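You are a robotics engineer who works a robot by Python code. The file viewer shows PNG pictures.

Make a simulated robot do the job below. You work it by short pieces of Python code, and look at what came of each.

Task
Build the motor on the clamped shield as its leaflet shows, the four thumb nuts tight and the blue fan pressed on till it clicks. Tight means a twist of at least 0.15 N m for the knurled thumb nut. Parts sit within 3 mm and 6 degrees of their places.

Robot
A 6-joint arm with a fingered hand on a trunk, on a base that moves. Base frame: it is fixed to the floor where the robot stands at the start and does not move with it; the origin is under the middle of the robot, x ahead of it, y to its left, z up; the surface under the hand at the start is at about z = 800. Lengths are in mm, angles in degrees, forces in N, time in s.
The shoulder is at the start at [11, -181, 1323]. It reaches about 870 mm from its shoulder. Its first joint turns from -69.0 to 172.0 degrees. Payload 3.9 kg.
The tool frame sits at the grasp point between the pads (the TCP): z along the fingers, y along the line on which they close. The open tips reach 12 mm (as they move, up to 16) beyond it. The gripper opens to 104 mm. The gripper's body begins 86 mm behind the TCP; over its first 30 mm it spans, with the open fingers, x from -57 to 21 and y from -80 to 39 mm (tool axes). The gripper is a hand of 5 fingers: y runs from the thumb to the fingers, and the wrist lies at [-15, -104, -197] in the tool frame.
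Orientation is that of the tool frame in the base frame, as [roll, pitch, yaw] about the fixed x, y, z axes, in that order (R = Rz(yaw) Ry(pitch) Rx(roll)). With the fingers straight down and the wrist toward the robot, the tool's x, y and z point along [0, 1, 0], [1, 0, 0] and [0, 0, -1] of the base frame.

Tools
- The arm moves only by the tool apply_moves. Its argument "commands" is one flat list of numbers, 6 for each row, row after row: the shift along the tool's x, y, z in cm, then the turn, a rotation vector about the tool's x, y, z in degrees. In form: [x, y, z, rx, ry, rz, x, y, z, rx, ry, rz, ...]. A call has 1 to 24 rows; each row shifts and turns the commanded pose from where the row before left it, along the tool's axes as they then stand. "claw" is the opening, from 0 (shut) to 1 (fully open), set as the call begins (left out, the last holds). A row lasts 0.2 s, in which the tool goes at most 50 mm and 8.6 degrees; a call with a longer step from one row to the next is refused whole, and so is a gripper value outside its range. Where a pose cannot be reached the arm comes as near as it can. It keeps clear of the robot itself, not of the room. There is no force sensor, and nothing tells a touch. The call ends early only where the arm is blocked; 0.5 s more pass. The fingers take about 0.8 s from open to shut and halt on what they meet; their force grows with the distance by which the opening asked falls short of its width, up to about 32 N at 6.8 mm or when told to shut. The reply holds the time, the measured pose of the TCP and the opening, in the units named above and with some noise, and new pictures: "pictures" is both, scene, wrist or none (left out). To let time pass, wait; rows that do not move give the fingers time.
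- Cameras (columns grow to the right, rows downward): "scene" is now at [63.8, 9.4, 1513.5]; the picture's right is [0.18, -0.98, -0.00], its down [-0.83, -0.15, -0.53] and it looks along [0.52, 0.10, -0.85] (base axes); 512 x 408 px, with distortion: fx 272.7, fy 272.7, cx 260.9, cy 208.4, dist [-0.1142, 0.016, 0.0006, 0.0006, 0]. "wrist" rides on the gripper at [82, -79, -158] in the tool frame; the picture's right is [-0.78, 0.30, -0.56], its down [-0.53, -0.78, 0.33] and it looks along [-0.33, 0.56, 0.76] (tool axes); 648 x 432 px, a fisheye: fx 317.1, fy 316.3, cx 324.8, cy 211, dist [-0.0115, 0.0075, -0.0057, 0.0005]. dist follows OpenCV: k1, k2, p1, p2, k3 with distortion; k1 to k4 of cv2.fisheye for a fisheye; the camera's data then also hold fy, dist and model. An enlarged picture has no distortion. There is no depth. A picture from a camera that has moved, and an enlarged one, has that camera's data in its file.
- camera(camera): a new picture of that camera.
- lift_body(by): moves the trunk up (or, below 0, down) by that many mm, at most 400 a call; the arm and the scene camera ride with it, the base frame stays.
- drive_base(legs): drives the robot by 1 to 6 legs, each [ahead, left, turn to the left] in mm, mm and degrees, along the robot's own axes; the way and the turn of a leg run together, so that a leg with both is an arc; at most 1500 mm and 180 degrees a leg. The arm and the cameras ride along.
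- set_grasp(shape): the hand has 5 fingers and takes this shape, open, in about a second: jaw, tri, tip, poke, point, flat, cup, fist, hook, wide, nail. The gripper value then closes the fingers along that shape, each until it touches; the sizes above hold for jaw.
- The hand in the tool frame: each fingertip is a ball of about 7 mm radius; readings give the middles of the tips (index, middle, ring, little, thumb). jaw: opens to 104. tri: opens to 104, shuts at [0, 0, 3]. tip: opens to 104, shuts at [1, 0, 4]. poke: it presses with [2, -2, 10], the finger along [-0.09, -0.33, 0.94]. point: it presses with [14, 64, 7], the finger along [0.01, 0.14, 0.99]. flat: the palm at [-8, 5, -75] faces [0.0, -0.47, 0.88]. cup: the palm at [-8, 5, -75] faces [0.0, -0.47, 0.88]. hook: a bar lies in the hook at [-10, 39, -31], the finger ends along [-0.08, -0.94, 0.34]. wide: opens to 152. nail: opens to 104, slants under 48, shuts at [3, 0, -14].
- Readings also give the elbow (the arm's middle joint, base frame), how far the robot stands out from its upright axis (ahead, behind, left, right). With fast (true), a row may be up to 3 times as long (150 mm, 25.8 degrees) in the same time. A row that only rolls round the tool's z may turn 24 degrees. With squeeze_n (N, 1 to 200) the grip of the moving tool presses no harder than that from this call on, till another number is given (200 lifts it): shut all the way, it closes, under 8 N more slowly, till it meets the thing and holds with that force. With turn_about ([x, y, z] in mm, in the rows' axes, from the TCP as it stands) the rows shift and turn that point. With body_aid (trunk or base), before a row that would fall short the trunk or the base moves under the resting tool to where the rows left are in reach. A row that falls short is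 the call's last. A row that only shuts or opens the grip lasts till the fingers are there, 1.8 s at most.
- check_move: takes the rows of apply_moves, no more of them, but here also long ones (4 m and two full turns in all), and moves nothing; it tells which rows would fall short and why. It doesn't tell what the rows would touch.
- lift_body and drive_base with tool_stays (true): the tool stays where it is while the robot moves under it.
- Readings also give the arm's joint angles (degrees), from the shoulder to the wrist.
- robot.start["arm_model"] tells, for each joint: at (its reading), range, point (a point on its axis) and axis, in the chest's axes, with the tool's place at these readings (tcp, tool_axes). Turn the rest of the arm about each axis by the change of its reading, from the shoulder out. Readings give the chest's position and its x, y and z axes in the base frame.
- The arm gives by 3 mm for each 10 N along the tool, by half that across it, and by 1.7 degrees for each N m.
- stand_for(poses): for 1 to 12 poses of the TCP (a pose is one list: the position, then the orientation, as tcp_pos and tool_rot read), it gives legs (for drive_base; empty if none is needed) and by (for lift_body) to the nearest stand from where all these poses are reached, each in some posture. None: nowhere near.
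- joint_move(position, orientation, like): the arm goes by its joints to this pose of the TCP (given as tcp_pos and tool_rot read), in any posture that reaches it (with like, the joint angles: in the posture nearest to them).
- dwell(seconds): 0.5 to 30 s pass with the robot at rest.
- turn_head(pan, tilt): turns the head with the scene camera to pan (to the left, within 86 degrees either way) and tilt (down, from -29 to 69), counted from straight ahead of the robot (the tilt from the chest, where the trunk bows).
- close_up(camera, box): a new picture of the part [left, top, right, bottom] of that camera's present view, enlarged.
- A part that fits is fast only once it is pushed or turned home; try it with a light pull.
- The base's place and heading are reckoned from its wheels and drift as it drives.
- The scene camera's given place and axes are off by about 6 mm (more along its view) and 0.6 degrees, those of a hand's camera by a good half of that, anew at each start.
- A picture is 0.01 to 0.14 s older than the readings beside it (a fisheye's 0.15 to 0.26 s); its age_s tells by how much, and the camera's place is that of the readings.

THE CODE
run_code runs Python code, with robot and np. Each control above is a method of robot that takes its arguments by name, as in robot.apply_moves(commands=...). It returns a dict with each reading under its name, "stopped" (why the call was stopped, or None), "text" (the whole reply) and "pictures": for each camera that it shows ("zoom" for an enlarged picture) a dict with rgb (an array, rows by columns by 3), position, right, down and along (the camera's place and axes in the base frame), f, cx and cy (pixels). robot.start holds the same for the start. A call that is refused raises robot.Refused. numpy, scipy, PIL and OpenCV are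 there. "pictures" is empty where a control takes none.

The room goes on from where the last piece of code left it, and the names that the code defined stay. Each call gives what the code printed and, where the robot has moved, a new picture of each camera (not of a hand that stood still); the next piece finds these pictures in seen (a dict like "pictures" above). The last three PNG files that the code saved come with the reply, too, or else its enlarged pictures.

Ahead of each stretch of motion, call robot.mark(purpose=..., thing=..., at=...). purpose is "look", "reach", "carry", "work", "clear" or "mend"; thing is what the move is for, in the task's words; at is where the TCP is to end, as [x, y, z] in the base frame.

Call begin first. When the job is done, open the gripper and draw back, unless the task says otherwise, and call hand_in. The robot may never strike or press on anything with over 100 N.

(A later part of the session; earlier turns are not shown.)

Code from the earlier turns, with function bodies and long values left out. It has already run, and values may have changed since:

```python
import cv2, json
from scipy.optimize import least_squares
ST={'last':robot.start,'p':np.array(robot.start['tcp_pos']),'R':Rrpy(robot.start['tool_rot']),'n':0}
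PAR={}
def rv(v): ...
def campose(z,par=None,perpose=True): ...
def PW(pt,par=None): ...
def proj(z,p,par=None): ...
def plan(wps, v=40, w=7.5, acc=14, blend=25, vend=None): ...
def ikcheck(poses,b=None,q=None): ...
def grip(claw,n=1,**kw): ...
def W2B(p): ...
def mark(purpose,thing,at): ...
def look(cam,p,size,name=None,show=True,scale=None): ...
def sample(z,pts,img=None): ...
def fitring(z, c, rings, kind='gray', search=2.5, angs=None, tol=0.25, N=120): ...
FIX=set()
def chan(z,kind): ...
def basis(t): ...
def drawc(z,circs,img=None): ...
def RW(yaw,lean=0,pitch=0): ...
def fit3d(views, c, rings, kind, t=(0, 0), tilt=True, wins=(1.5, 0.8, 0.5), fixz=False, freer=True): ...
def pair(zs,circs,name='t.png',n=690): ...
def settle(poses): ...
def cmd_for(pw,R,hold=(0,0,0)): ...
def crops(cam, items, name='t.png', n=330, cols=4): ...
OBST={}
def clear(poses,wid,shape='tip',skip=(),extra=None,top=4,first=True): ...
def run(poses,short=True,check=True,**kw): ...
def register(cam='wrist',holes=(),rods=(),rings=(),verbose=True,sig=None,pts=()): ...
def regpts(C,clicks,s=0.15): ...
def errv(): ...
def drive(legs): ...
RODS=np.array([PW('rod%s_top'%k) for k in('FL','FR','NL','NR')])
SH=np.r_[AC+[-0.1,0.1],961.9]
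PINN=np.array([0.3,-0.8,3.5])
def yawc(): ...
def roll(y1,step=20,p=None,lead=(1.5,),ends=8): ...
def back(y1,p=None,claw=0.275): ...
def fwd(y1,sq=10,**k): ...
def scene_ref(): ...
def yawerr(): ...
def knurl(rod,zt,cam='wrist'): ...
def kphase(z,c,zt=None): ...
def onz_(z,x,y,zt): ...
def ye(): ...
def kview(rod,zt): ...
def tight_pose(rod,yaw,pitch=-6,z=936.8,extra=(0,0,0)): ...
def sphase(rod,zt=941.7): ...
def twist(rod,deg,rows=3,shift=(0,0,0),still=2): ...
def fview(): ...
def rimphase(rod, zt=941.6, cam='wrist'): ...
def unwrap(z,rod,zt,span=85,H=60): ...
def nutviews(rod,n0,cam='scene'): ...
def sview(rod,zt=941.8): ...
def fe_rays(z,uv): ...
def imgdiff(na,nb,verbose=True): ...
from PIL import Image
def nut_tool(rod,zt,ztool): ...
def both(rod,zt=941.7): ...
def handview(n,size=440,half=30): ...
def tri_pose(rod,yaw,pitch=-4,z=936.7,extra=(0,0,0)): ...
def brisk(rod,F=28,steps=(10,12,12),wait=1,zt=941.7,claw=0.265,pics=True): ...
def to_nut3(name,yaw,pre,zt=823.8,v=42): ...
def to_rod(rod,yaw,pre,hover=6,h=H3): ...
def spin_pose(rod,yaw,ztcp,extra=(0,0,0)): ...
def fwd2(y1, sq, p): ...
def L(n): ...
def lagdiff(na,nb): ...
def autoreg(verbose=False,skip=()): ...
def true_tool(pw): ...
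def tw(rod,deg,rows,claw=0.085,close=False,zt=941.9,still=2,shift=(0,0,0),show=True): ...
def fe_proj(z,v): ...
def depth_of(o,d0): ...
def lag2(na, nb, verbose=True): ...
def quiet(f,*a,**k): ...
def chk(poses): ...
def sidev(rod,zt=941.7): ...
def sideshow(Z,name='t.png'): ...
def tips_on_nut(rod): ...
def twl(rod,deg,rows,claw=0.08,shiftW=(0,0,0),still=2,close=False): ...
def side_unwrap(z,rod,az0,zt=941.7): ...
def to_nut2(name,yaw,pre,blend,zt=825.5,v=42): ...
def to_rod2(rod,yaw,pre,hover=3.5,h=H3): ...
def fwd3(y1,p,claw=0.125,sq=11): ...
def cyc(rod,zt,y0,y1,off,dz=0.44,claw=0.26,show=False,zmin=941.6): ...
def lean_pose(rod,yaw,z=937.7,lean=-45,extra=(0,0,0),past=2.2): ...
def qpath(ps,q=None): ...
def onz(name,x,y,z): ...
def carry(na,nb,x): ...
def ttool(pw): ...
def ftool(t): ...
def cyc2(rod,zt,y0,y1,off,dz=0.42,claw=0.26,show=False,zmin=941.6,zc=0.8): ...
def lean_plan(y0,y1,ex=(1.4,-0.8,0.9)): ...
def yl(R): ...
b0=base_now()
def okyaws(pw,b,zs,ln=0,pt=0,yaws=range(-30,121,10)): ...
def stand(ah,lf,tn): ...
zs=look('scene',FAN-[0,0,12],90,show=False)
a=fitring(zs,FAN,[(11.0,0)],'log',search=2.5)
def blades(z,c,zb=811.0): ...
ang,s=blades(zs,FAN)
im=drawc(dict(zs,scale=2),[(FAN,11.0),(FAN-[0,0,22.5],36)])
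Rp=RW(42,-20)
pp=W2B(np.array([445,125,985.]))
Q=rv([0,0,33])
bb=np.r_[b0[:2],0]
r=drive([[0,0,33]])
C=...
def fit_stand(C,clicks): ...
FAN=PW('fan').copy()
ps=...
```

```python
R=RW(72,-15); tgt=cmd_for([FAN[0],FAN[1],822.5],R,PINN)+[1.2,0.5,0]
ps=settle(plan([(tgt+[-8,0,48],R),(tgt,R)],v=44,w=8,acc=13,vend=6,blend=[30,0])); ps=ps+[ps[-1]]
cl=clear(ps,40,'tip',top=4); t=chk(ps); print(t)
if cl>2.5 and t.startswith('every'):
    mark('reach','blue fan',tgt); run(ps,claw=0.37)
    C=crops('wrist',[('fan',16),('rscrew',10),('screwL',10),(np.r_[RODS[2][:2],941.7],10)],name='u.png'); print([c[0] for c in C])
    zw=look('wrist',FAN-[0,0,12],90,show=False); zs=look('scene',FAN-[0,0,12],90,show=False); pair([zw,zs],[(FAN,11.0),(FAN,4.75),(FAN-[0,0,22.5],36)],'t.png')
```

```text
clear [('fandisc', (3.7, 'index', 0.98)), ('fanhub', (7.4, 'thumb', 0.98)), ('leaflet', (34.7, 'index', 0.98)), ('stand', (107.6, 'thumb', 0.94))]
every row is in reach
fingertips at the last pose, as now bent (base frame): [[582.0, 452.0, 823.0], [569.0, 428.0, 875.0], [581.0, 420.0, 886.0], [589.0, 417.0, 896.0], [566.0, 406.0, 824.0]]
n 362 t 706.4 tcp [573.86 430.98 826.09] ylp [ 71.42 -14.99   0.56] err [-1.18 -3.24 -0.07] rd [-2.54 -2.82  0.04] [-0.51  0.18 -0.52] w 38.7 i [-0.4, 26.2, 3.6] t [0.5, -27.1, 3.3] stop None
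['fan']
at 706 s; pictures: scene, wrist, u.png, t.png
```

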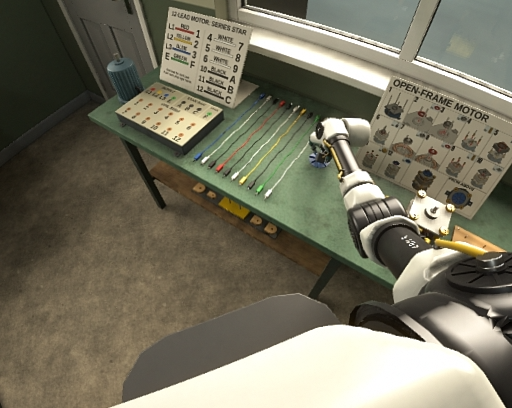

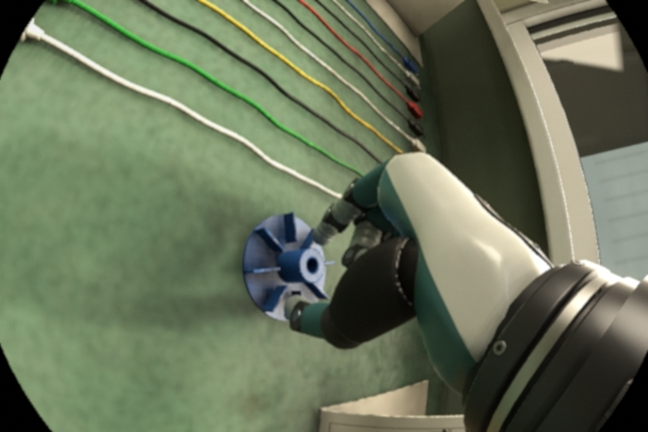

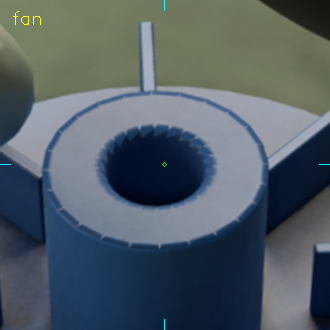

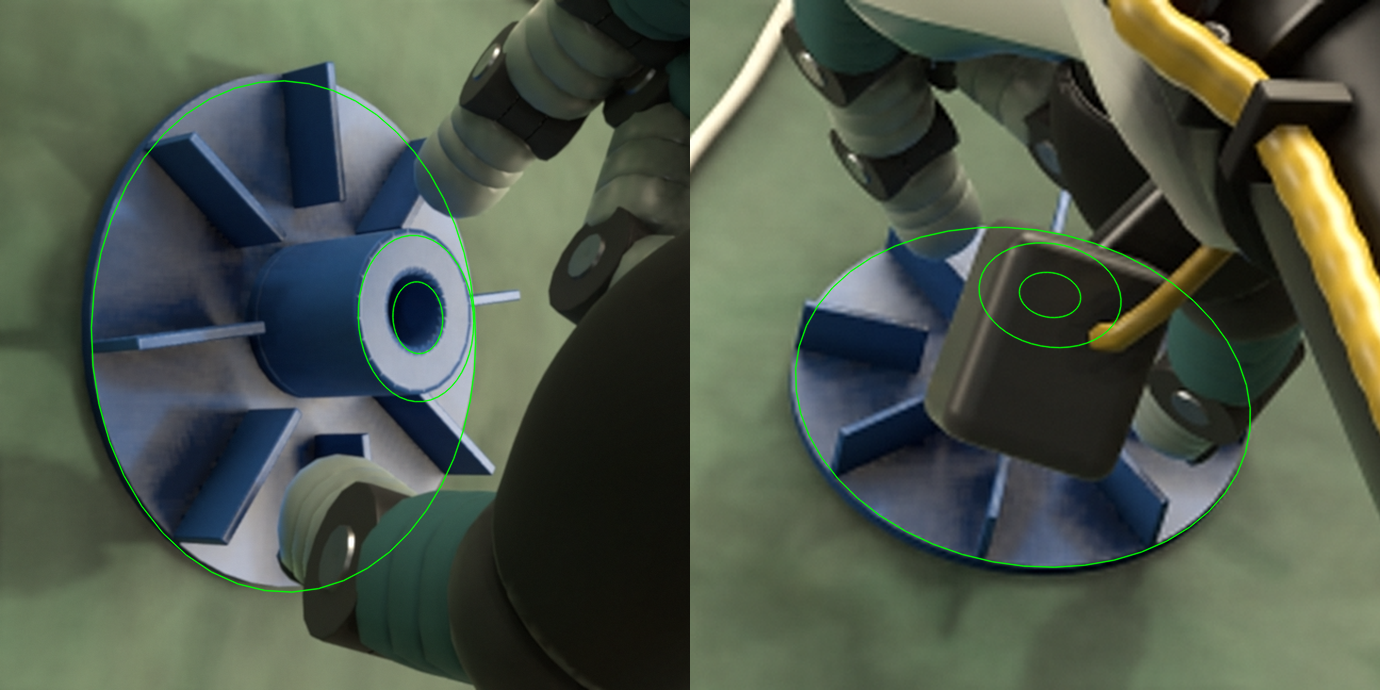

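```python
def edge_ring(z,c,R,ths,win=2.0):
    # strongest radial edge near a circle: returns world points on the plane
    out=[]; img=chan(z,'gray'); rr=np.arange(-win,win+.01,0.1)
    for t in np.radians(ths):
        d=np.array([np.cos(t),np.sin(t),0]); e=np.array([-d[1],d[0],0]); G=c+d*(R+rr)[:,None,None]+e*np.linspace(-.6,.6,5)[None,:,None]
        v=np.log(np.asarray(sample(z,G,img)).mean(1)+8); g=np.abs(np.gradient(v)); j=g.argmax(); out.append(c+d*(R+rr[j]))
    return np.array(out)
register('wrist',pts=regpts(C,[(156,168)]),sig=[2,2,.7,.15,.15,.2]); h=tips_on_nut(FAN)
print('grip point in tool',ttool(FAN-[0,0,4.7]))
pair([zw,zs],[(FAN,11.0),(FAN,4.75),(FAN-[0,0,22.5],36),(FAN-[0,0,13.5],36),(FAN-[0,0,24],36,(0,0),(255,0,0))]+[(ftool(ST['last']['fingertips'][i]),7,(0,0),(255,255,0)) for i in(0,4)],'t.png')
```

```text
reg wrist [ 0.62 -0.69  0.05  0.   -0.   -0.  ] res [0.02 0.03]
   index past the axis 2.2, along y 23.9, R 24.0, z 822.5
   thumb past the axis 1.3, along y -29.4, R 29.5, z 823.1
grip point in tool [2.36 2.36 5.34]
at 706 s; pictures: t.png
```

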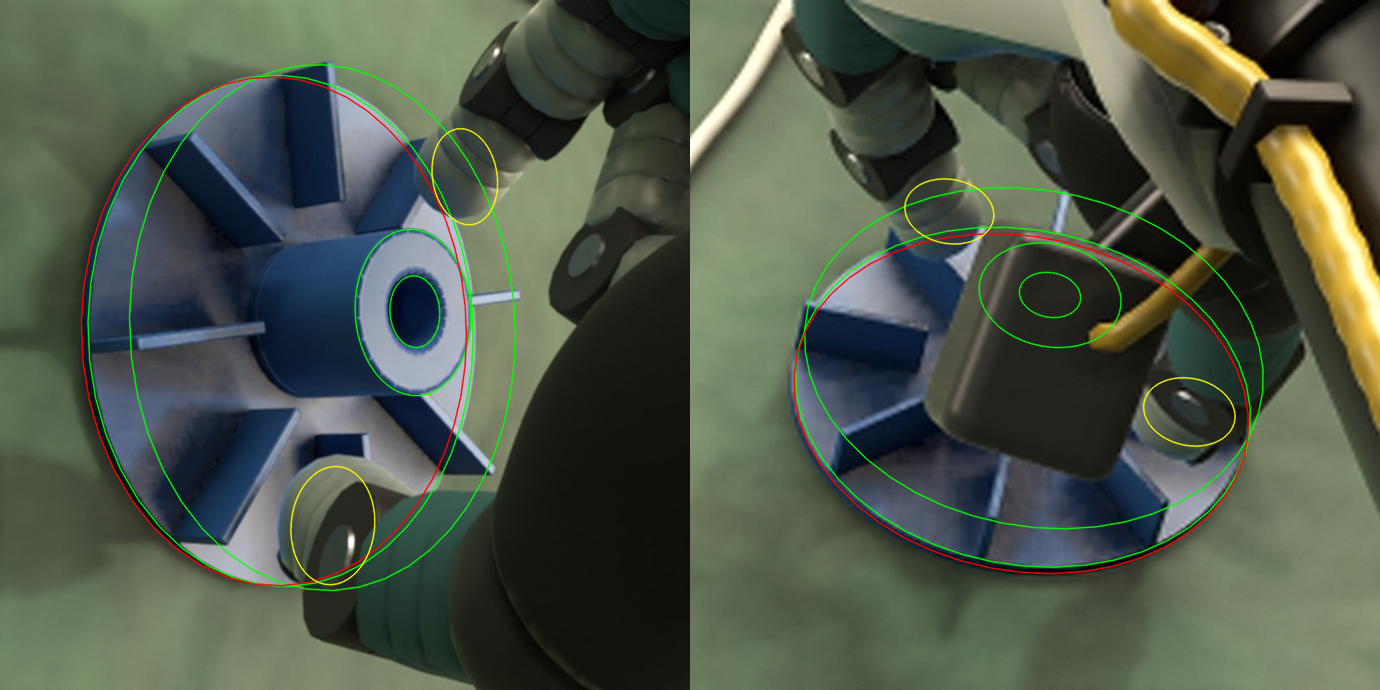

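```python
yv=ST['R'][:,1]; p=ST['p']-1.1*h+2.6*yv+[0,0,-1.9]
mark('reach','blue fan',p); run([(p,ST['R'])]*3,claw=0.33)
C=crops('wrist',[('fan',16)],name='u.png')
```

```text
n 363 t 707.4 tcp [572.85 433.26 824.67] ylp [ 71.57 -15.     0.44] err [-1.96 -3.78  0.41] rd [-2.31 -3.54  1.24] [-0.4   0.14 -0.34] w 34.3 i [-0.3, 23.7, 3.8] t [-0.7, -24.6, 3.2] stop None
at 707 s; pictures: scene, wrist, u.png
```

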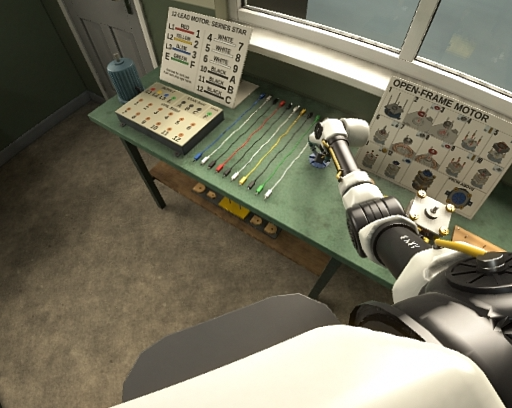

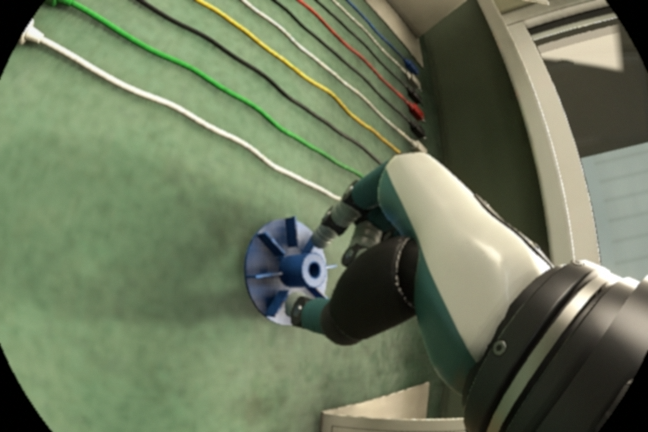

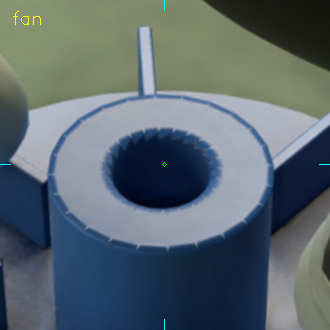

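```python
register('wrist',pts=regpts(C,[(162,171)]),sig=[2,2,.7,.15,.15,.2]); h=tips_on_nut(FAN)
x=lag2(362,363); g=ttool(FAN-[0,0,4.0]); print('grip point in tool',g)
if abs(g[0]-0.6)<1.2 and abs(g[1]+0.5)<1.3 and abs(g[2]-3.6)<1.4:
    mark('reach','blue fan',ST['p']); grip(0,squeeze_n=9); print(ST['last']['fingertips'][0],ST['last']['fingertips'][4])
    x=lag2(363,364); carry(363,364,x)
    zw=look('wrist',FAN-[0,0,12],90,show=False); zs=look('scene',FAN-[0,0,12],90,show=False); pair([zw,zs],[(FAN,11.0),(FAN,4.75),(FAN-[0,0,22.5],36)],'t.png')
```

```text
reg wrist [ 0.84 -0.04  0.09 -0.   -0.    0.  ] res [0.04 0.01]
   index past the axis 0.5, along y 23.9, R 23.9, z 821.0
   thumb past the axis 0.7, along y -24.4, R 24.4, z 822.0
362 363 n 364 shift [ 0.92 -0.76 -1.28] rot [-0.06 -0.05  0.04] sd [0.01 0.01] res 0.24
grip point in tool [ 0.19 -0.18  3.79]
n 364 t 709.0 tcp [572.85 433.13 824.56] ylp [ 71.56 -15.     0.45] err [-1.96 -3.91  0.3 ] rd [-2.41 -3.64  1.24] [-0.41  0.14 -0.35] w 18.1 i [0.0, 16.0, 4.6] t [-0.4, -15.8, 3.0] stop None
[0.0, 16.0, 4.6] [-0.4, -15.8, 3.0]
363 364 n 617 shift [-0.03 -0.1   0.1 ] rot [ 0.02  0.01 -0.03] sd [0.01 0.  ] res 0.13
at 709 s; pictures: scene, wrist, t.png
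```

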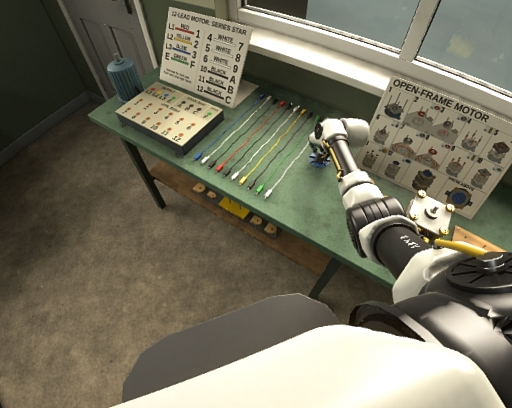

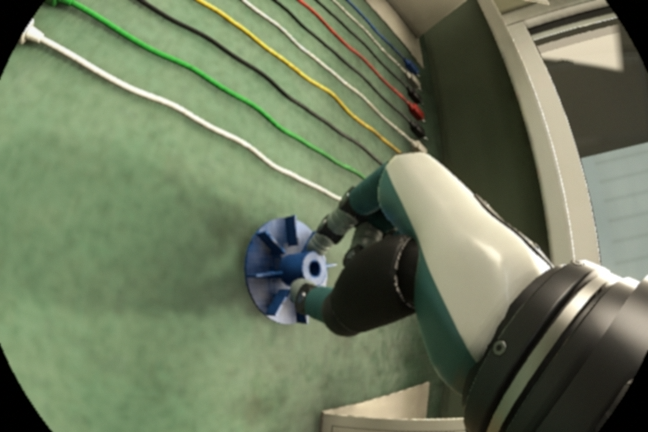

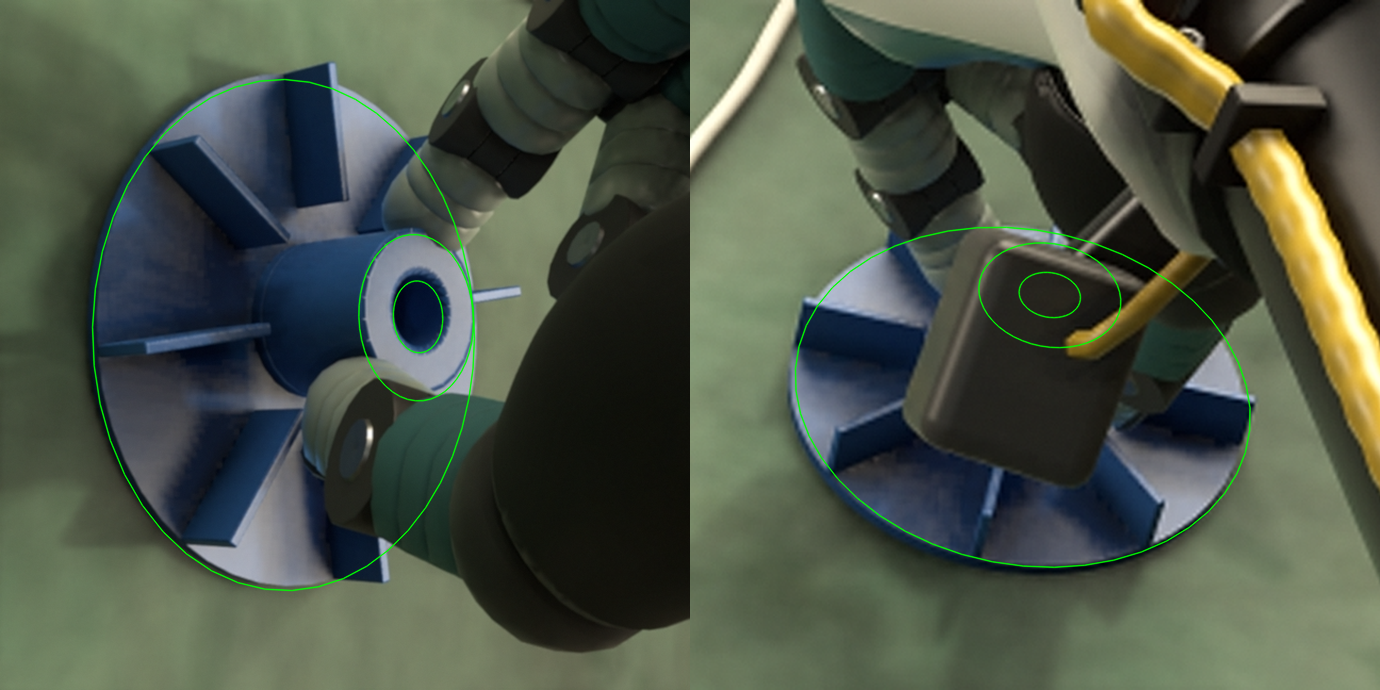

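```python
HF=ttool(FAN+[0.1,0.5,0.1]); FF=ttool(FAN+[0.1,0.5,-24]); print(HF,FF)
ax=(FF-HF)/np.linalg.norm(FF-HF); e1=np.cross(ax,[0,1,0]); e1/=np.linalg.norm(e1); e2=np.cross(ax,e1)
heldF=np.array([[*(FF-ax*5.5+r*(np.cos(a)*e1+np.sin(a)*e2)),5.5] for r in(0,15,31) for a in np.arange(12)*np.pi/6])
OBST.pop('fanhub'); OBST.pop('fandisc')
bx,by,bh=ST['last']['robot x, y, heading']; TURN=21.9-bh; Q=rv([0,0,-TURN]); bb=np.array([bx,by,0])
Rf=RW(56,-15); pf=cmd_for(np.r_[SH[:2],SH[2]+18],Rf,FF)+[1.5,0,0]
pq=bb+Q@(pf-bb); Rq=Q@Rf; print(TURN,pq)
ps=plan([(ST['p']+[0,0,45],ST['R']),(pq,Rq)],v=42,w=8,acc=9,vend=10,blend=[24,0]); c=ikcheck(ps); print(c,len(ps)); cl=clear(ps,18,'tip',extra=heldF,top=4); t=chk(ps); print(t)
if c['margin']>3 and cl>10 and t.startswith('every'):
    mark('carry','blue fan',pq); run(settle(ps))
    zw=look('wrist',ftool((HF+FF)/2),90,show=False); zs=look('scene',ftool((HF+FF)/2),100,show=False); pair([zw,zs],[(ftool(HF),11.0),(ftool(HF),4.75),(ftool(FF-1.5*ax),36)],'t.png')
```

```text
[-0.78  0.39 -0.29] [ 5.45  0.58 22.99]
-32.2 [ 445.18  413.67 1003.72]
{'margin': np.float64(32.5), 'sing': 63, 'err': np.float64(0.0), 'dq': np.float64(10.9), 'q': array([ 12.,  37.,   0., 111.,  42., -79., -24.])} 10
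clear [('leaflet', (12.8, 'held', 0.0)), ('stand', (117.1, 'thumb', 0.0)), ('topplate', (180.1, 'wrist', 0.0)), ('nutFL', (184.0, 'wrist', 0.0))]
every row is in reach
fingertips at the last pose, as now bent (base frame): [[445.0, 427.0, 1000.0], [439.0, 409.0, 1057.0], [452.0, 404.0, 1069.0], [461.0, 403.0, 1077.0], [444.0, 395.0, 1001.0]]
n 365 t 712.1 tcp [ 444.53  409.84 1004.61] ylp [ 87.34 -14.81   0.26] err [-0.65 -3.83  0.89] rd [-0.28 -3.07 -0.22] [-0.24  0.2  -0.72] w 19.3 i [0.0, 16.3, 4.0] t [-0.4, -15.8, 3.0] stop None
at 712 s; pictures: scene, wrist, t.png
```

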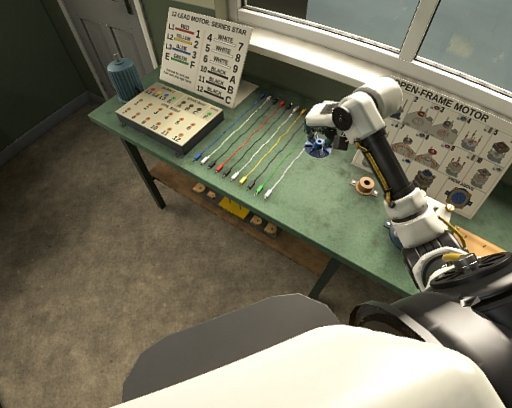

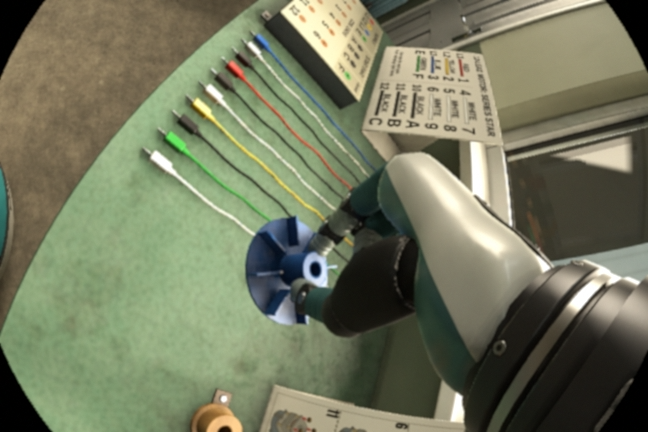

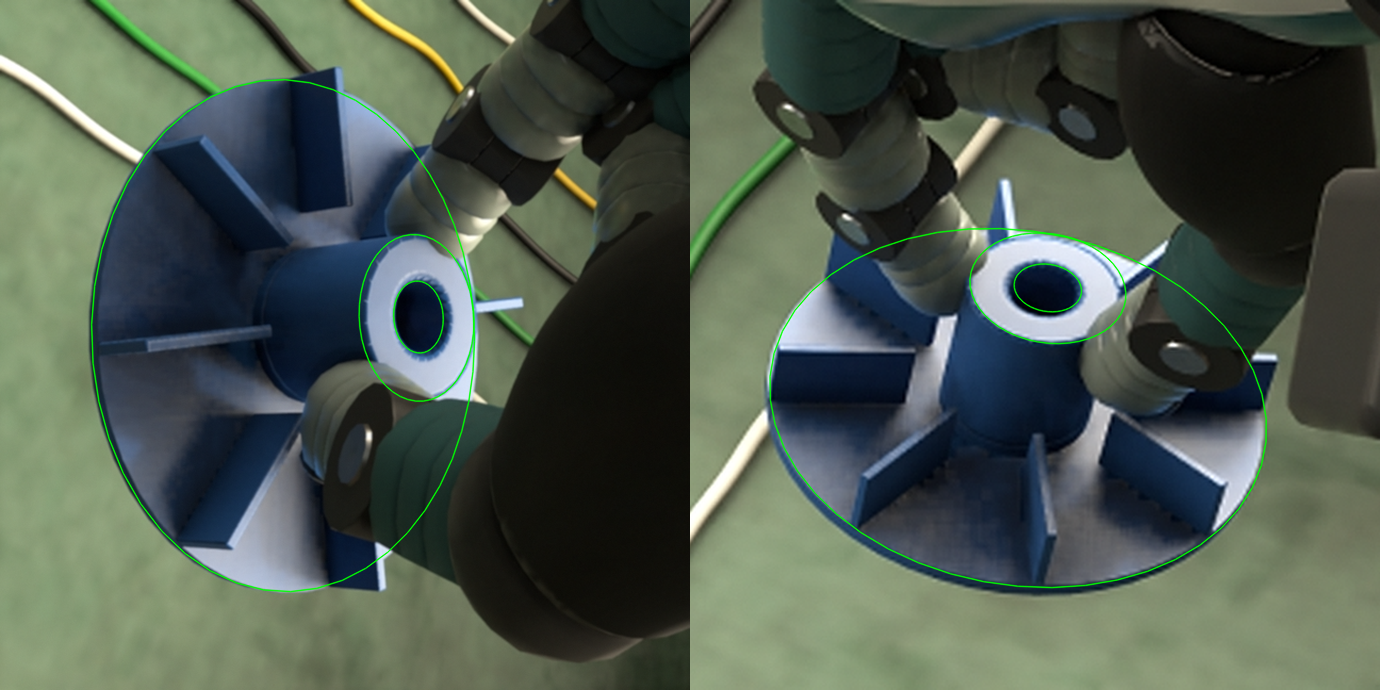

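```python
mark('carry','blue fan',pf); r=drive([[0,0,-32.6]])
C=crops('scene',[(SH,12),(np.r_[RODS[0][:2],941.7],12),(np.r_[RODS[1][:2],941.7],12),(np.r_[RODS[2][:2],941.7],12),(np.r_[RODS[3][:2],941.7],12),('screwL',12),('rscrew',12),('bscrew2',12)],name='u.png'); print([c[0] for c in C])
```

```text
n 366 t 714.0 tcp [ 452.95   67.93 1004.19] ylp [ 54.66 -14.71   0.12] err [-0.64  0.36  0.47] rd [-1.09 -0.47  0.78] [ 0.07  0.3  -0.47] w 19.3 i [0.0, 16.3, 4.0] t [-0.4, -15.8, 3.0] stop None
   q [12.8, 35.9, 0.0, 112.2, 41.0, -80.8, -23.5] tips [[-7.4, -2.0, -58.3], [-24.4, -4.5, -64.0], [-37.5, -4.2, -70.1]] base [-136.7, 225.1, 21.2] chest [-161.0, 209.9, 1321.3]
[array([457.58,  75.31, 961.9 ]), array([497.59, 115.27, 941.7 ]), array([497.74,  35.26, 941.7 ]), array([417.68, 115.16, 941.7 ]), array([417.73,  35.14, 941.7 ]), 'screwL', 'rscrew', 'bscrew2']
at 714 s; pictures: scene, wrist, u.png
```

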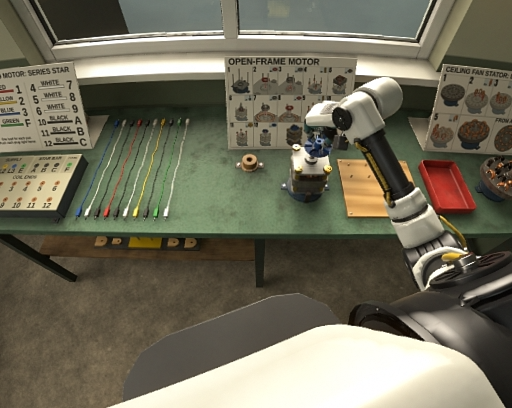

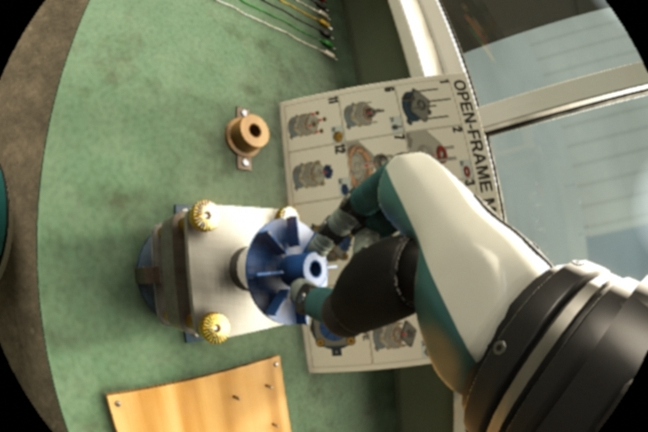

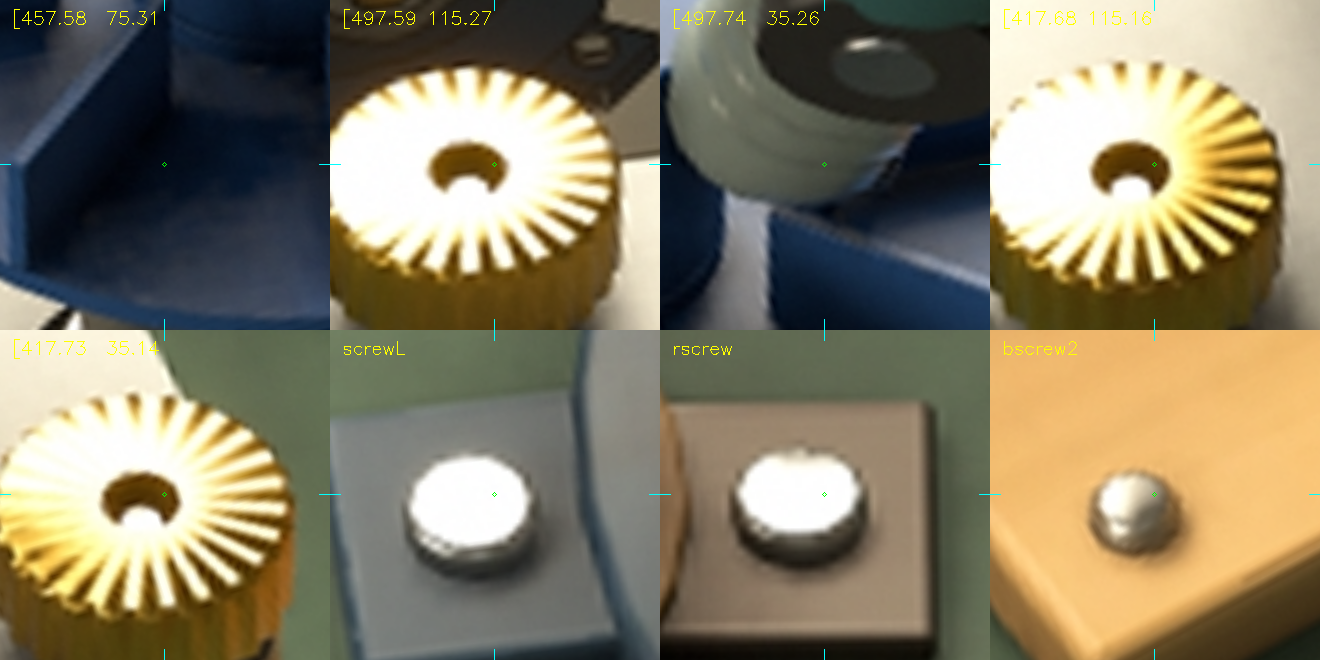

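```python
fit_stand(C,[(468,169),(1131,170),(141,500),(470,500),(800,493),(1137,500)])
C=crops('wrist',[(np.r_[RODS[2][:2],941.7],10),(np.r_[RODS[3][:2],941.7],10),(np.r_[RODS[0][:2],941.7],10),('rscrew',10),('bscrew2',10),('bscrew1',10)],name='u.png'); print([c[0] for c in C])
```

```text
stand [1.84 0.2  0.2 ] -> [ 1.81 -1.56  0.12] res [ 0.16 -0.06  0.07 -0.1   0.09  0.01  0.07 -0.14 -0.11  0.25 -0.27  0.06]
[array([417.68, 115.16, 941.7 ]), array([417.73,  35.14, 941.7 ]), array([497.59, 115.27, 941.7 ]), 'rscrew', 'bscrew2', 'bscrew1']
at 714 s; pictures: u.png
```

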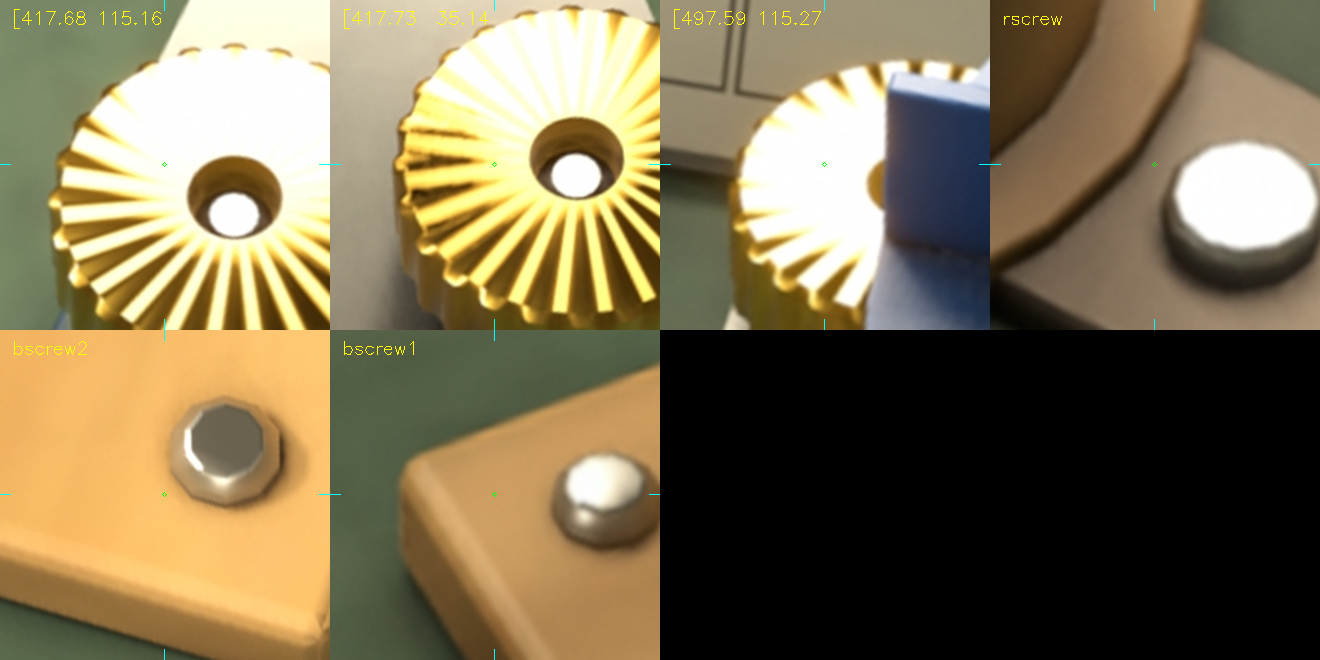

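```python
ct=ftool(HF); zs=look('scene',ftool((HF+FF)/2),100,show=False); a=fitring(zs,ct,[(4.9,1)],'log',search=3); print(ct,a)
top=a[0] if a[2]>0.5 else ct
sh=np.r_[SH[:2]-top[:2],(SH[2]+4.5+24.1)-ct[2]]; print(sh)
R=RW(56.3,-15); p=ST['p']+rv([0,0,-PAR['s:%d'%ST['stand']][2]])@sh
ps=settle(plan([(p+[0,0,3],R),(p,R)],v=8,acc=6,vend=4,blend=[2,0])); print(len(ps),ikcheck(ps))
mark('carry','blue fan',p); run(ps)
C=crops('wrist',[(np.r_[RODS[2][:2],941.7],10),(np.r_[RODS[3][:2],941.7],10),('rscrew',10),('bscrew2',10),('bscrew1',10),(np.r_[RODS[0][:2],941.7],10)],name='u.png'); print([c[0] for c in C])
C2=crops('scene',[(np.r_[RODS[0][:2],941.7],12),(np.r_[RODS[1][:2],941.7],12),(np.r_[RODS[2][:2],941.7],12),(np.r_[RODS[3][:2],941.7],12)],name='t.png')
```

```text
[ 455.54   66.31 1004.67] (array([ 455.28,   65.95, 1004.67]), array([4.78]), 0.7416666666666667)
[  2.31   9.36 -14.17]
5 {'margin': np.float64(33.1), 'sing': 69, 'err': np.float64(0.0), 'dq': np.float64(1.6), 'q': array([ 13.,  34.,   0., 110.,  41., -79., -27.])}
n 367 t 715.0 tcp [454.84  79.12 990.59] ylp [ 55.74 -14.64   0.24] err [-1.08  2.19  1.04] rd [-1.32  2.37  0.75] [ 0.01  0.42 -0.5 ] w 18.2 i [0.0, 16.3, 4.0] t [-0.4, -15.8, 3.0] stop None
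[array([417.68, 115.16, 941.7 ]), array([417.73,  35.14, 941.7 ]), 'rscrew', 'bscrew2', 'bscrew1', array([497.59, 115.27, 941.7 ])]
at 715 s; pictures: scene, wrist, u.png, t.png
```

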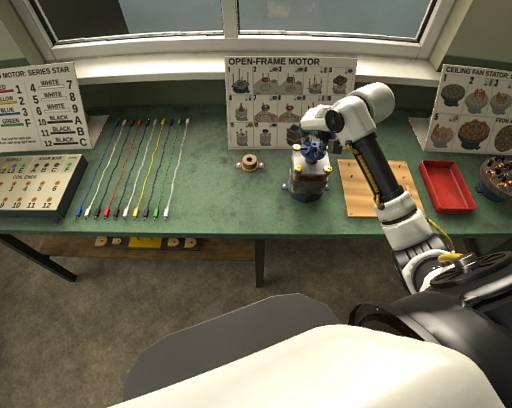

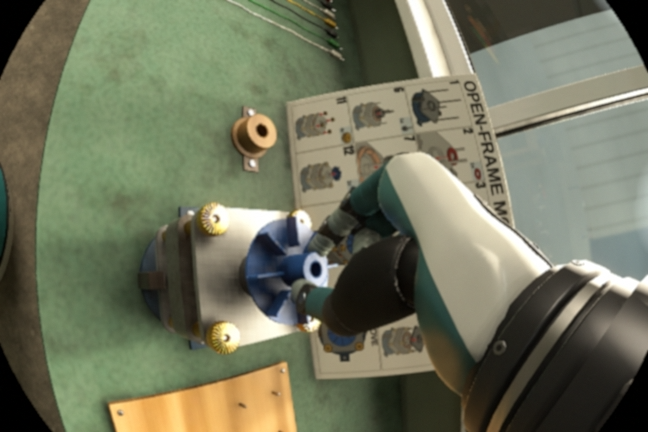

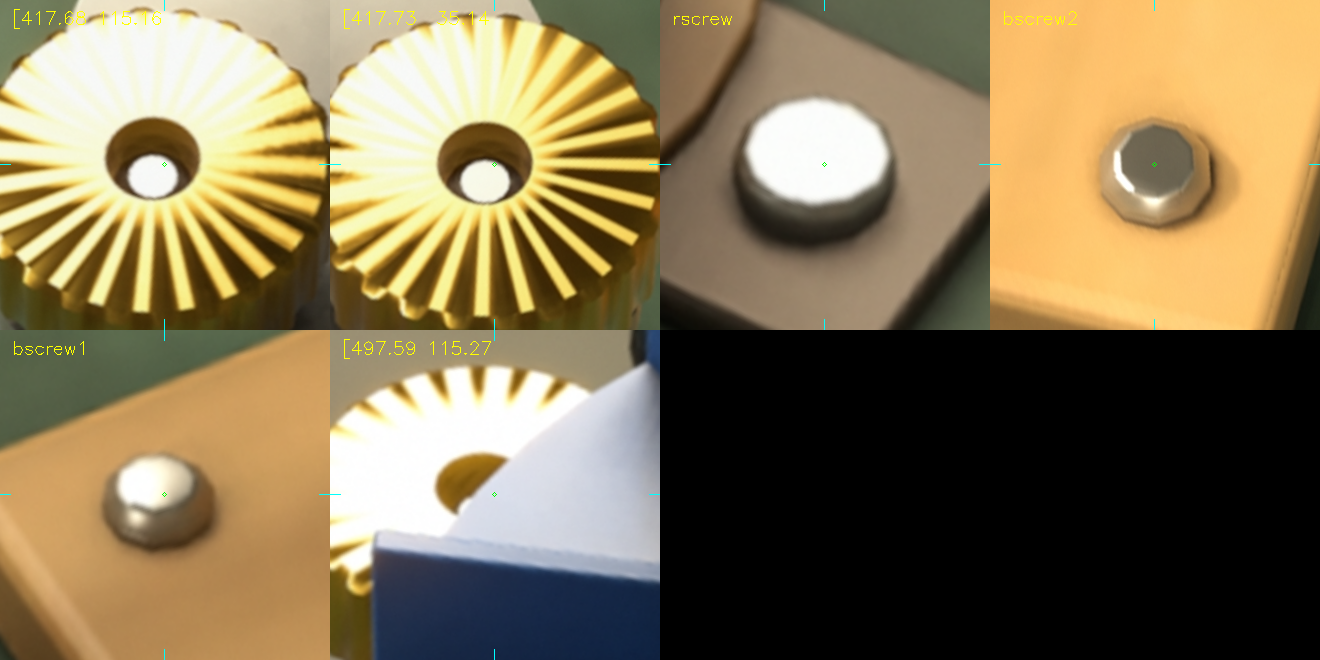

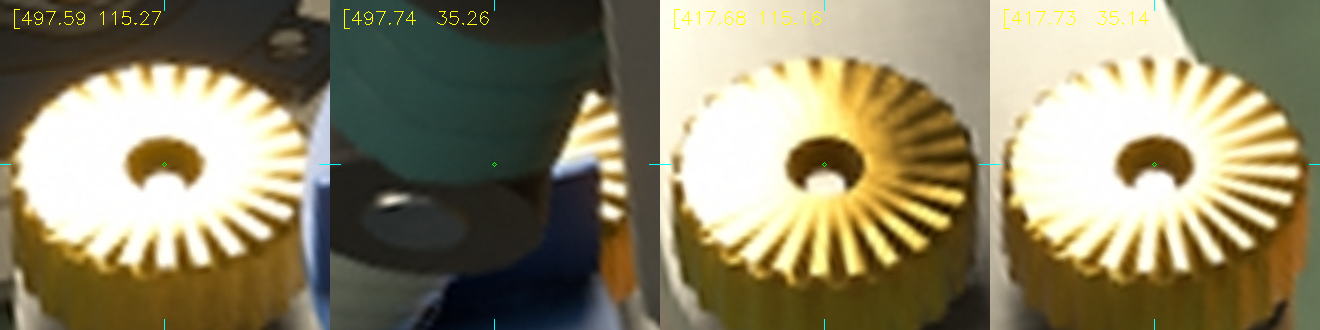

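```python
register('wrist',pts=regpts(C,[(152,157),(485,162),(817,150),(1156,161),(155,481),(482,486)]),sig=[1.5,1.5,1.5,.3,.3,.3])
PAR['p:scene:%d'%ST['n']]=np.zeros(6)
def meas_fan(ct,show=True,t=(0,0)):
    zw=look('wrist',ct-[0,0,12],90,show=False); zs=look('scene',ct-[0,0,12],100,show=False)
    c,tt,rs,q=fit3d([zw,zs],ct,[(11.0,-1,0,None,'log'),(4.9,1,0,None,'log'),(36.0,0,-22.5,None,'log')],'log',t=t,wins=(1.5,0.8,0.5))
    n=basis(tt)[:,2]; bot=c-24*n; print('top',c,'tilt',tt,'r',rs,'q',q,'mouth-shaft',bot-SH)
    if show: pair([zw,zs],[(c,11.0,tt),(c,4.9,tt),(c-22.5*n,36,tt),(SH,4.75,(0,0),(255,0,0))],'t.png')
    return c,tt,bot,zw,zs
print('expected',ftool(HF),ftool(FF)-SH)
c,tt,bot,zw,zs=meas_fan(ftool(HF))
```

```text
reg wrist [ 0.43 -0.79 -1.27  0.11  0.08 -0.02] res [-0.06 -0.11 -0.22  0.61 -1.   -0.15  0.51 -0.82 -0.28  1.48  1.25 -0.44]
expected [457.84  76.72 989.79] [0.16 1.61 3.79]
top [456.84  76.47 991.75] tilt [ 0.06 -0.16] r [10.21  4.84 36.14] q 0.5 mouth-shaft [-0.67  1.19  5.85]
at 715 s; pictures: t.png
```

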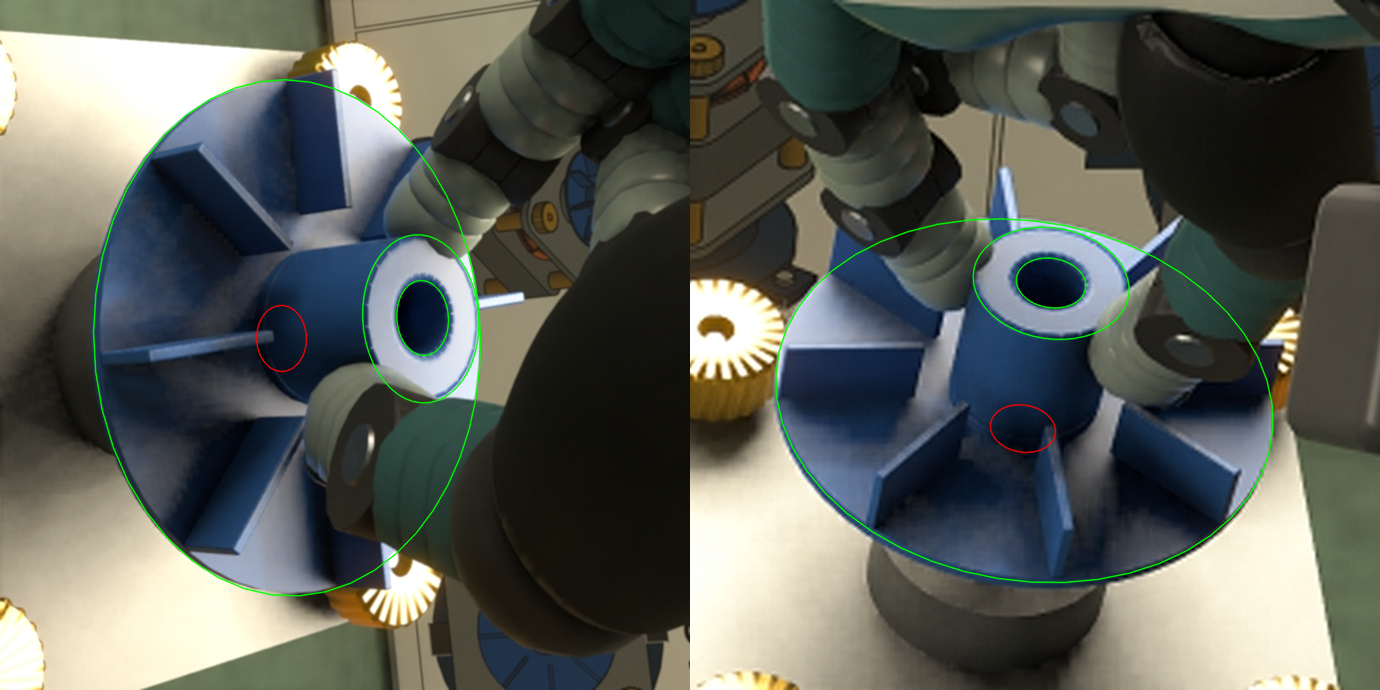

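```python
p0=ST['p'].copy(); p1=p0+[0.25,-1.45,-2.5]; p=p0+[0.25,-1.45,-13]
mark('carry','blue fan',p); R=ST['R']
run([(p1,R),(p1+[0,0,-3],R),(p1+[0,0,-6.5],R),(p+[0,0,1],R),(p,R),(p,R)])
x=lag2(367,368); print('world lag',(ST['R']@x[:3]).round(2),(ST['R']@x[3:]).round(2)); carry(367,368,x); PAR['p:scene:%d'%ST['n']]=np.zeros(6)
print('expected',ftool(HF),ftool(FF)-SH); c,tt,bot,zw,zs=meas_fan(ftool(HF)+[-0.3,0,0.8])
```

```text
n 368 t 716.4 tcp [455.62  74.83 976.28] ylp [ 55.69 -14.63   0.15] err [-0.54 -0.65 -0.27] rd [-0.87  0.72  0.25] [ 0.09  0.39 -0.53] w 17.9 i [1.0, 14.3, 3.0] t [0.4, -14.7, 2.3] stop None
367 368 n 659 shift [-0.76 -0.82  0.36] rot [-0.05 -0.05 -0.02] sd [0.05 0.01] res 0.09
world lag [ 0.23 -1.14 -0.15] [ 0.01 -0.06  0.03]
expected [458.19  74.15 976.63] [ 0.53 -0.94 -9.37]
top [459.51  73.92 976.47] tilt [ 1.94 -1.21] r [ 9.93  4.79 37.07] q 0.47 mouth-shaft [ 2.43 -0.58 -9.41]
at 716 s; pictures: scene, wrist, t.png
```

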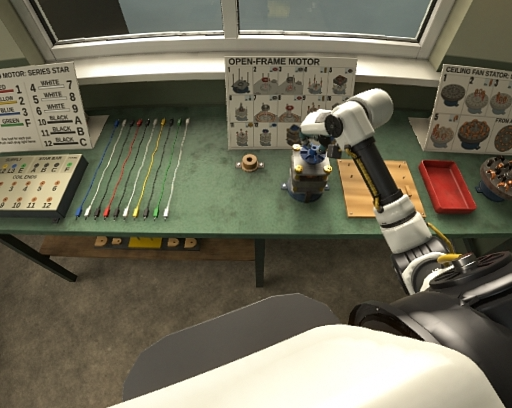

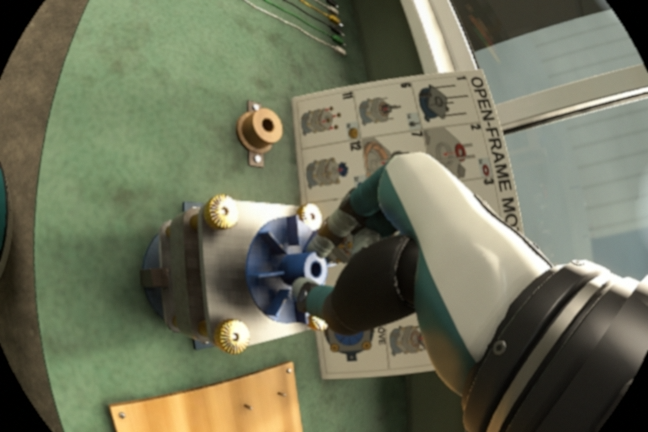

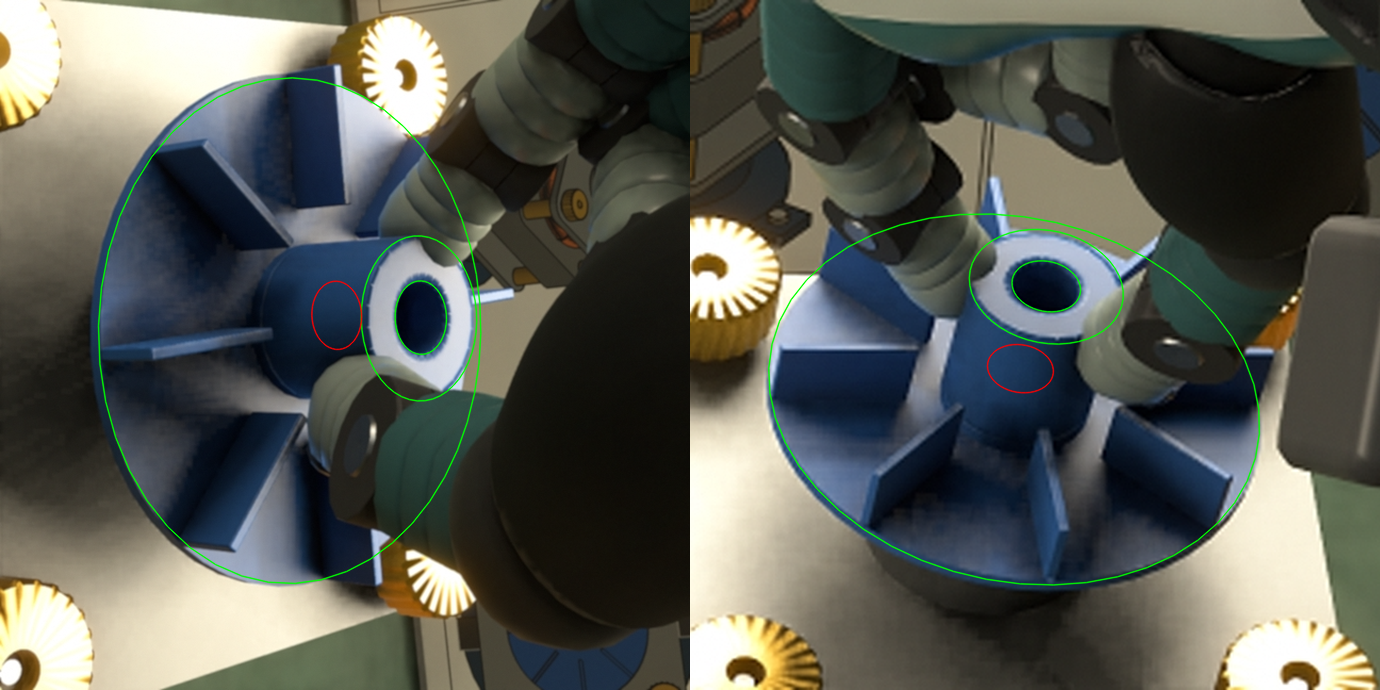

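```python
def fan_z(z0,show=False):
    PAR['p:scene:%d'%ST['n']]=np.zeros(6)
    c0=np.r_[SH[:2],z0]; zs=look('scene',c0-[0,0,12],100,show=False); a=fitring(zs,c0,[(4.85,1)],'log',search=4)
    o=campose(zs)[0]; d=a[0]-o; s=((SH[:2]-o[:2])@d[:2])/(d[:2]@d[:2]); q=o+s*d
    print('fan top z %.2f side %.2f r %.2f q %.2f'%(q[2],np.cross(np.r_[d[:2],0]/np.linalg.norm(d[:2]),np.r_[q[:2]-SH[:2],0])[2],a[1][0],a[2]))
    if show:
        zw=look('wrist',c0-[0,0,12],90,show=False); q=np.r_[SH[:2],q[2]]; pair([zw,zs],[(q,11.0),(q,4.85),(q-[0,0,22.5],36.2)],'t.png')
    return q[2]
zf=fan_z(977.5)
p0=ST['p'].copy(); R=ST['R']; p=p0+[-0.2,0.5,-9.0]; mark('work','blue fan',p)
run([(p0+(p-p0)*f,R) for f in(0.33,0.66,0.92,1,1)])
x=lag2(368,369); print('world lag',(ST['R']@x[:3]).round(2),(ST['R']@x[3:]).round(2)); carry(368,369,x); print('hand says top',ftool(HF))
zf=fan_z(zf-8,show=True)
```

```text
fan top z 978.46 side -0.74 r 4.68 q 0.71
n 369 t 717.5 tcp [454.09  76.15 968.54] ylp [ 55.7  -14.62   0.16] err [-1.88  0.18  0.99] rd [-2.47  0.92  0.95] [ 0.09  0.4  -0.52] w 17.1 i [1.5, 11.8, 3.7] t [-0.9, -13.0, 1.6] stop None
368 369 n 648 shift [ 0.4  -0.29 -1.25] rot [0.04 0.02 0.02] sd [0.04 0.01] res 0.10
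world lag [-0.75  0.15  1.11] [-0.01  0.04 -0.03]
hand says top [457.18  74.83 968.75]
fan top z 968.97 side -0.61 r 4.76 q 0.77
at 718 s; pictures: scene, wrist, t.png
```

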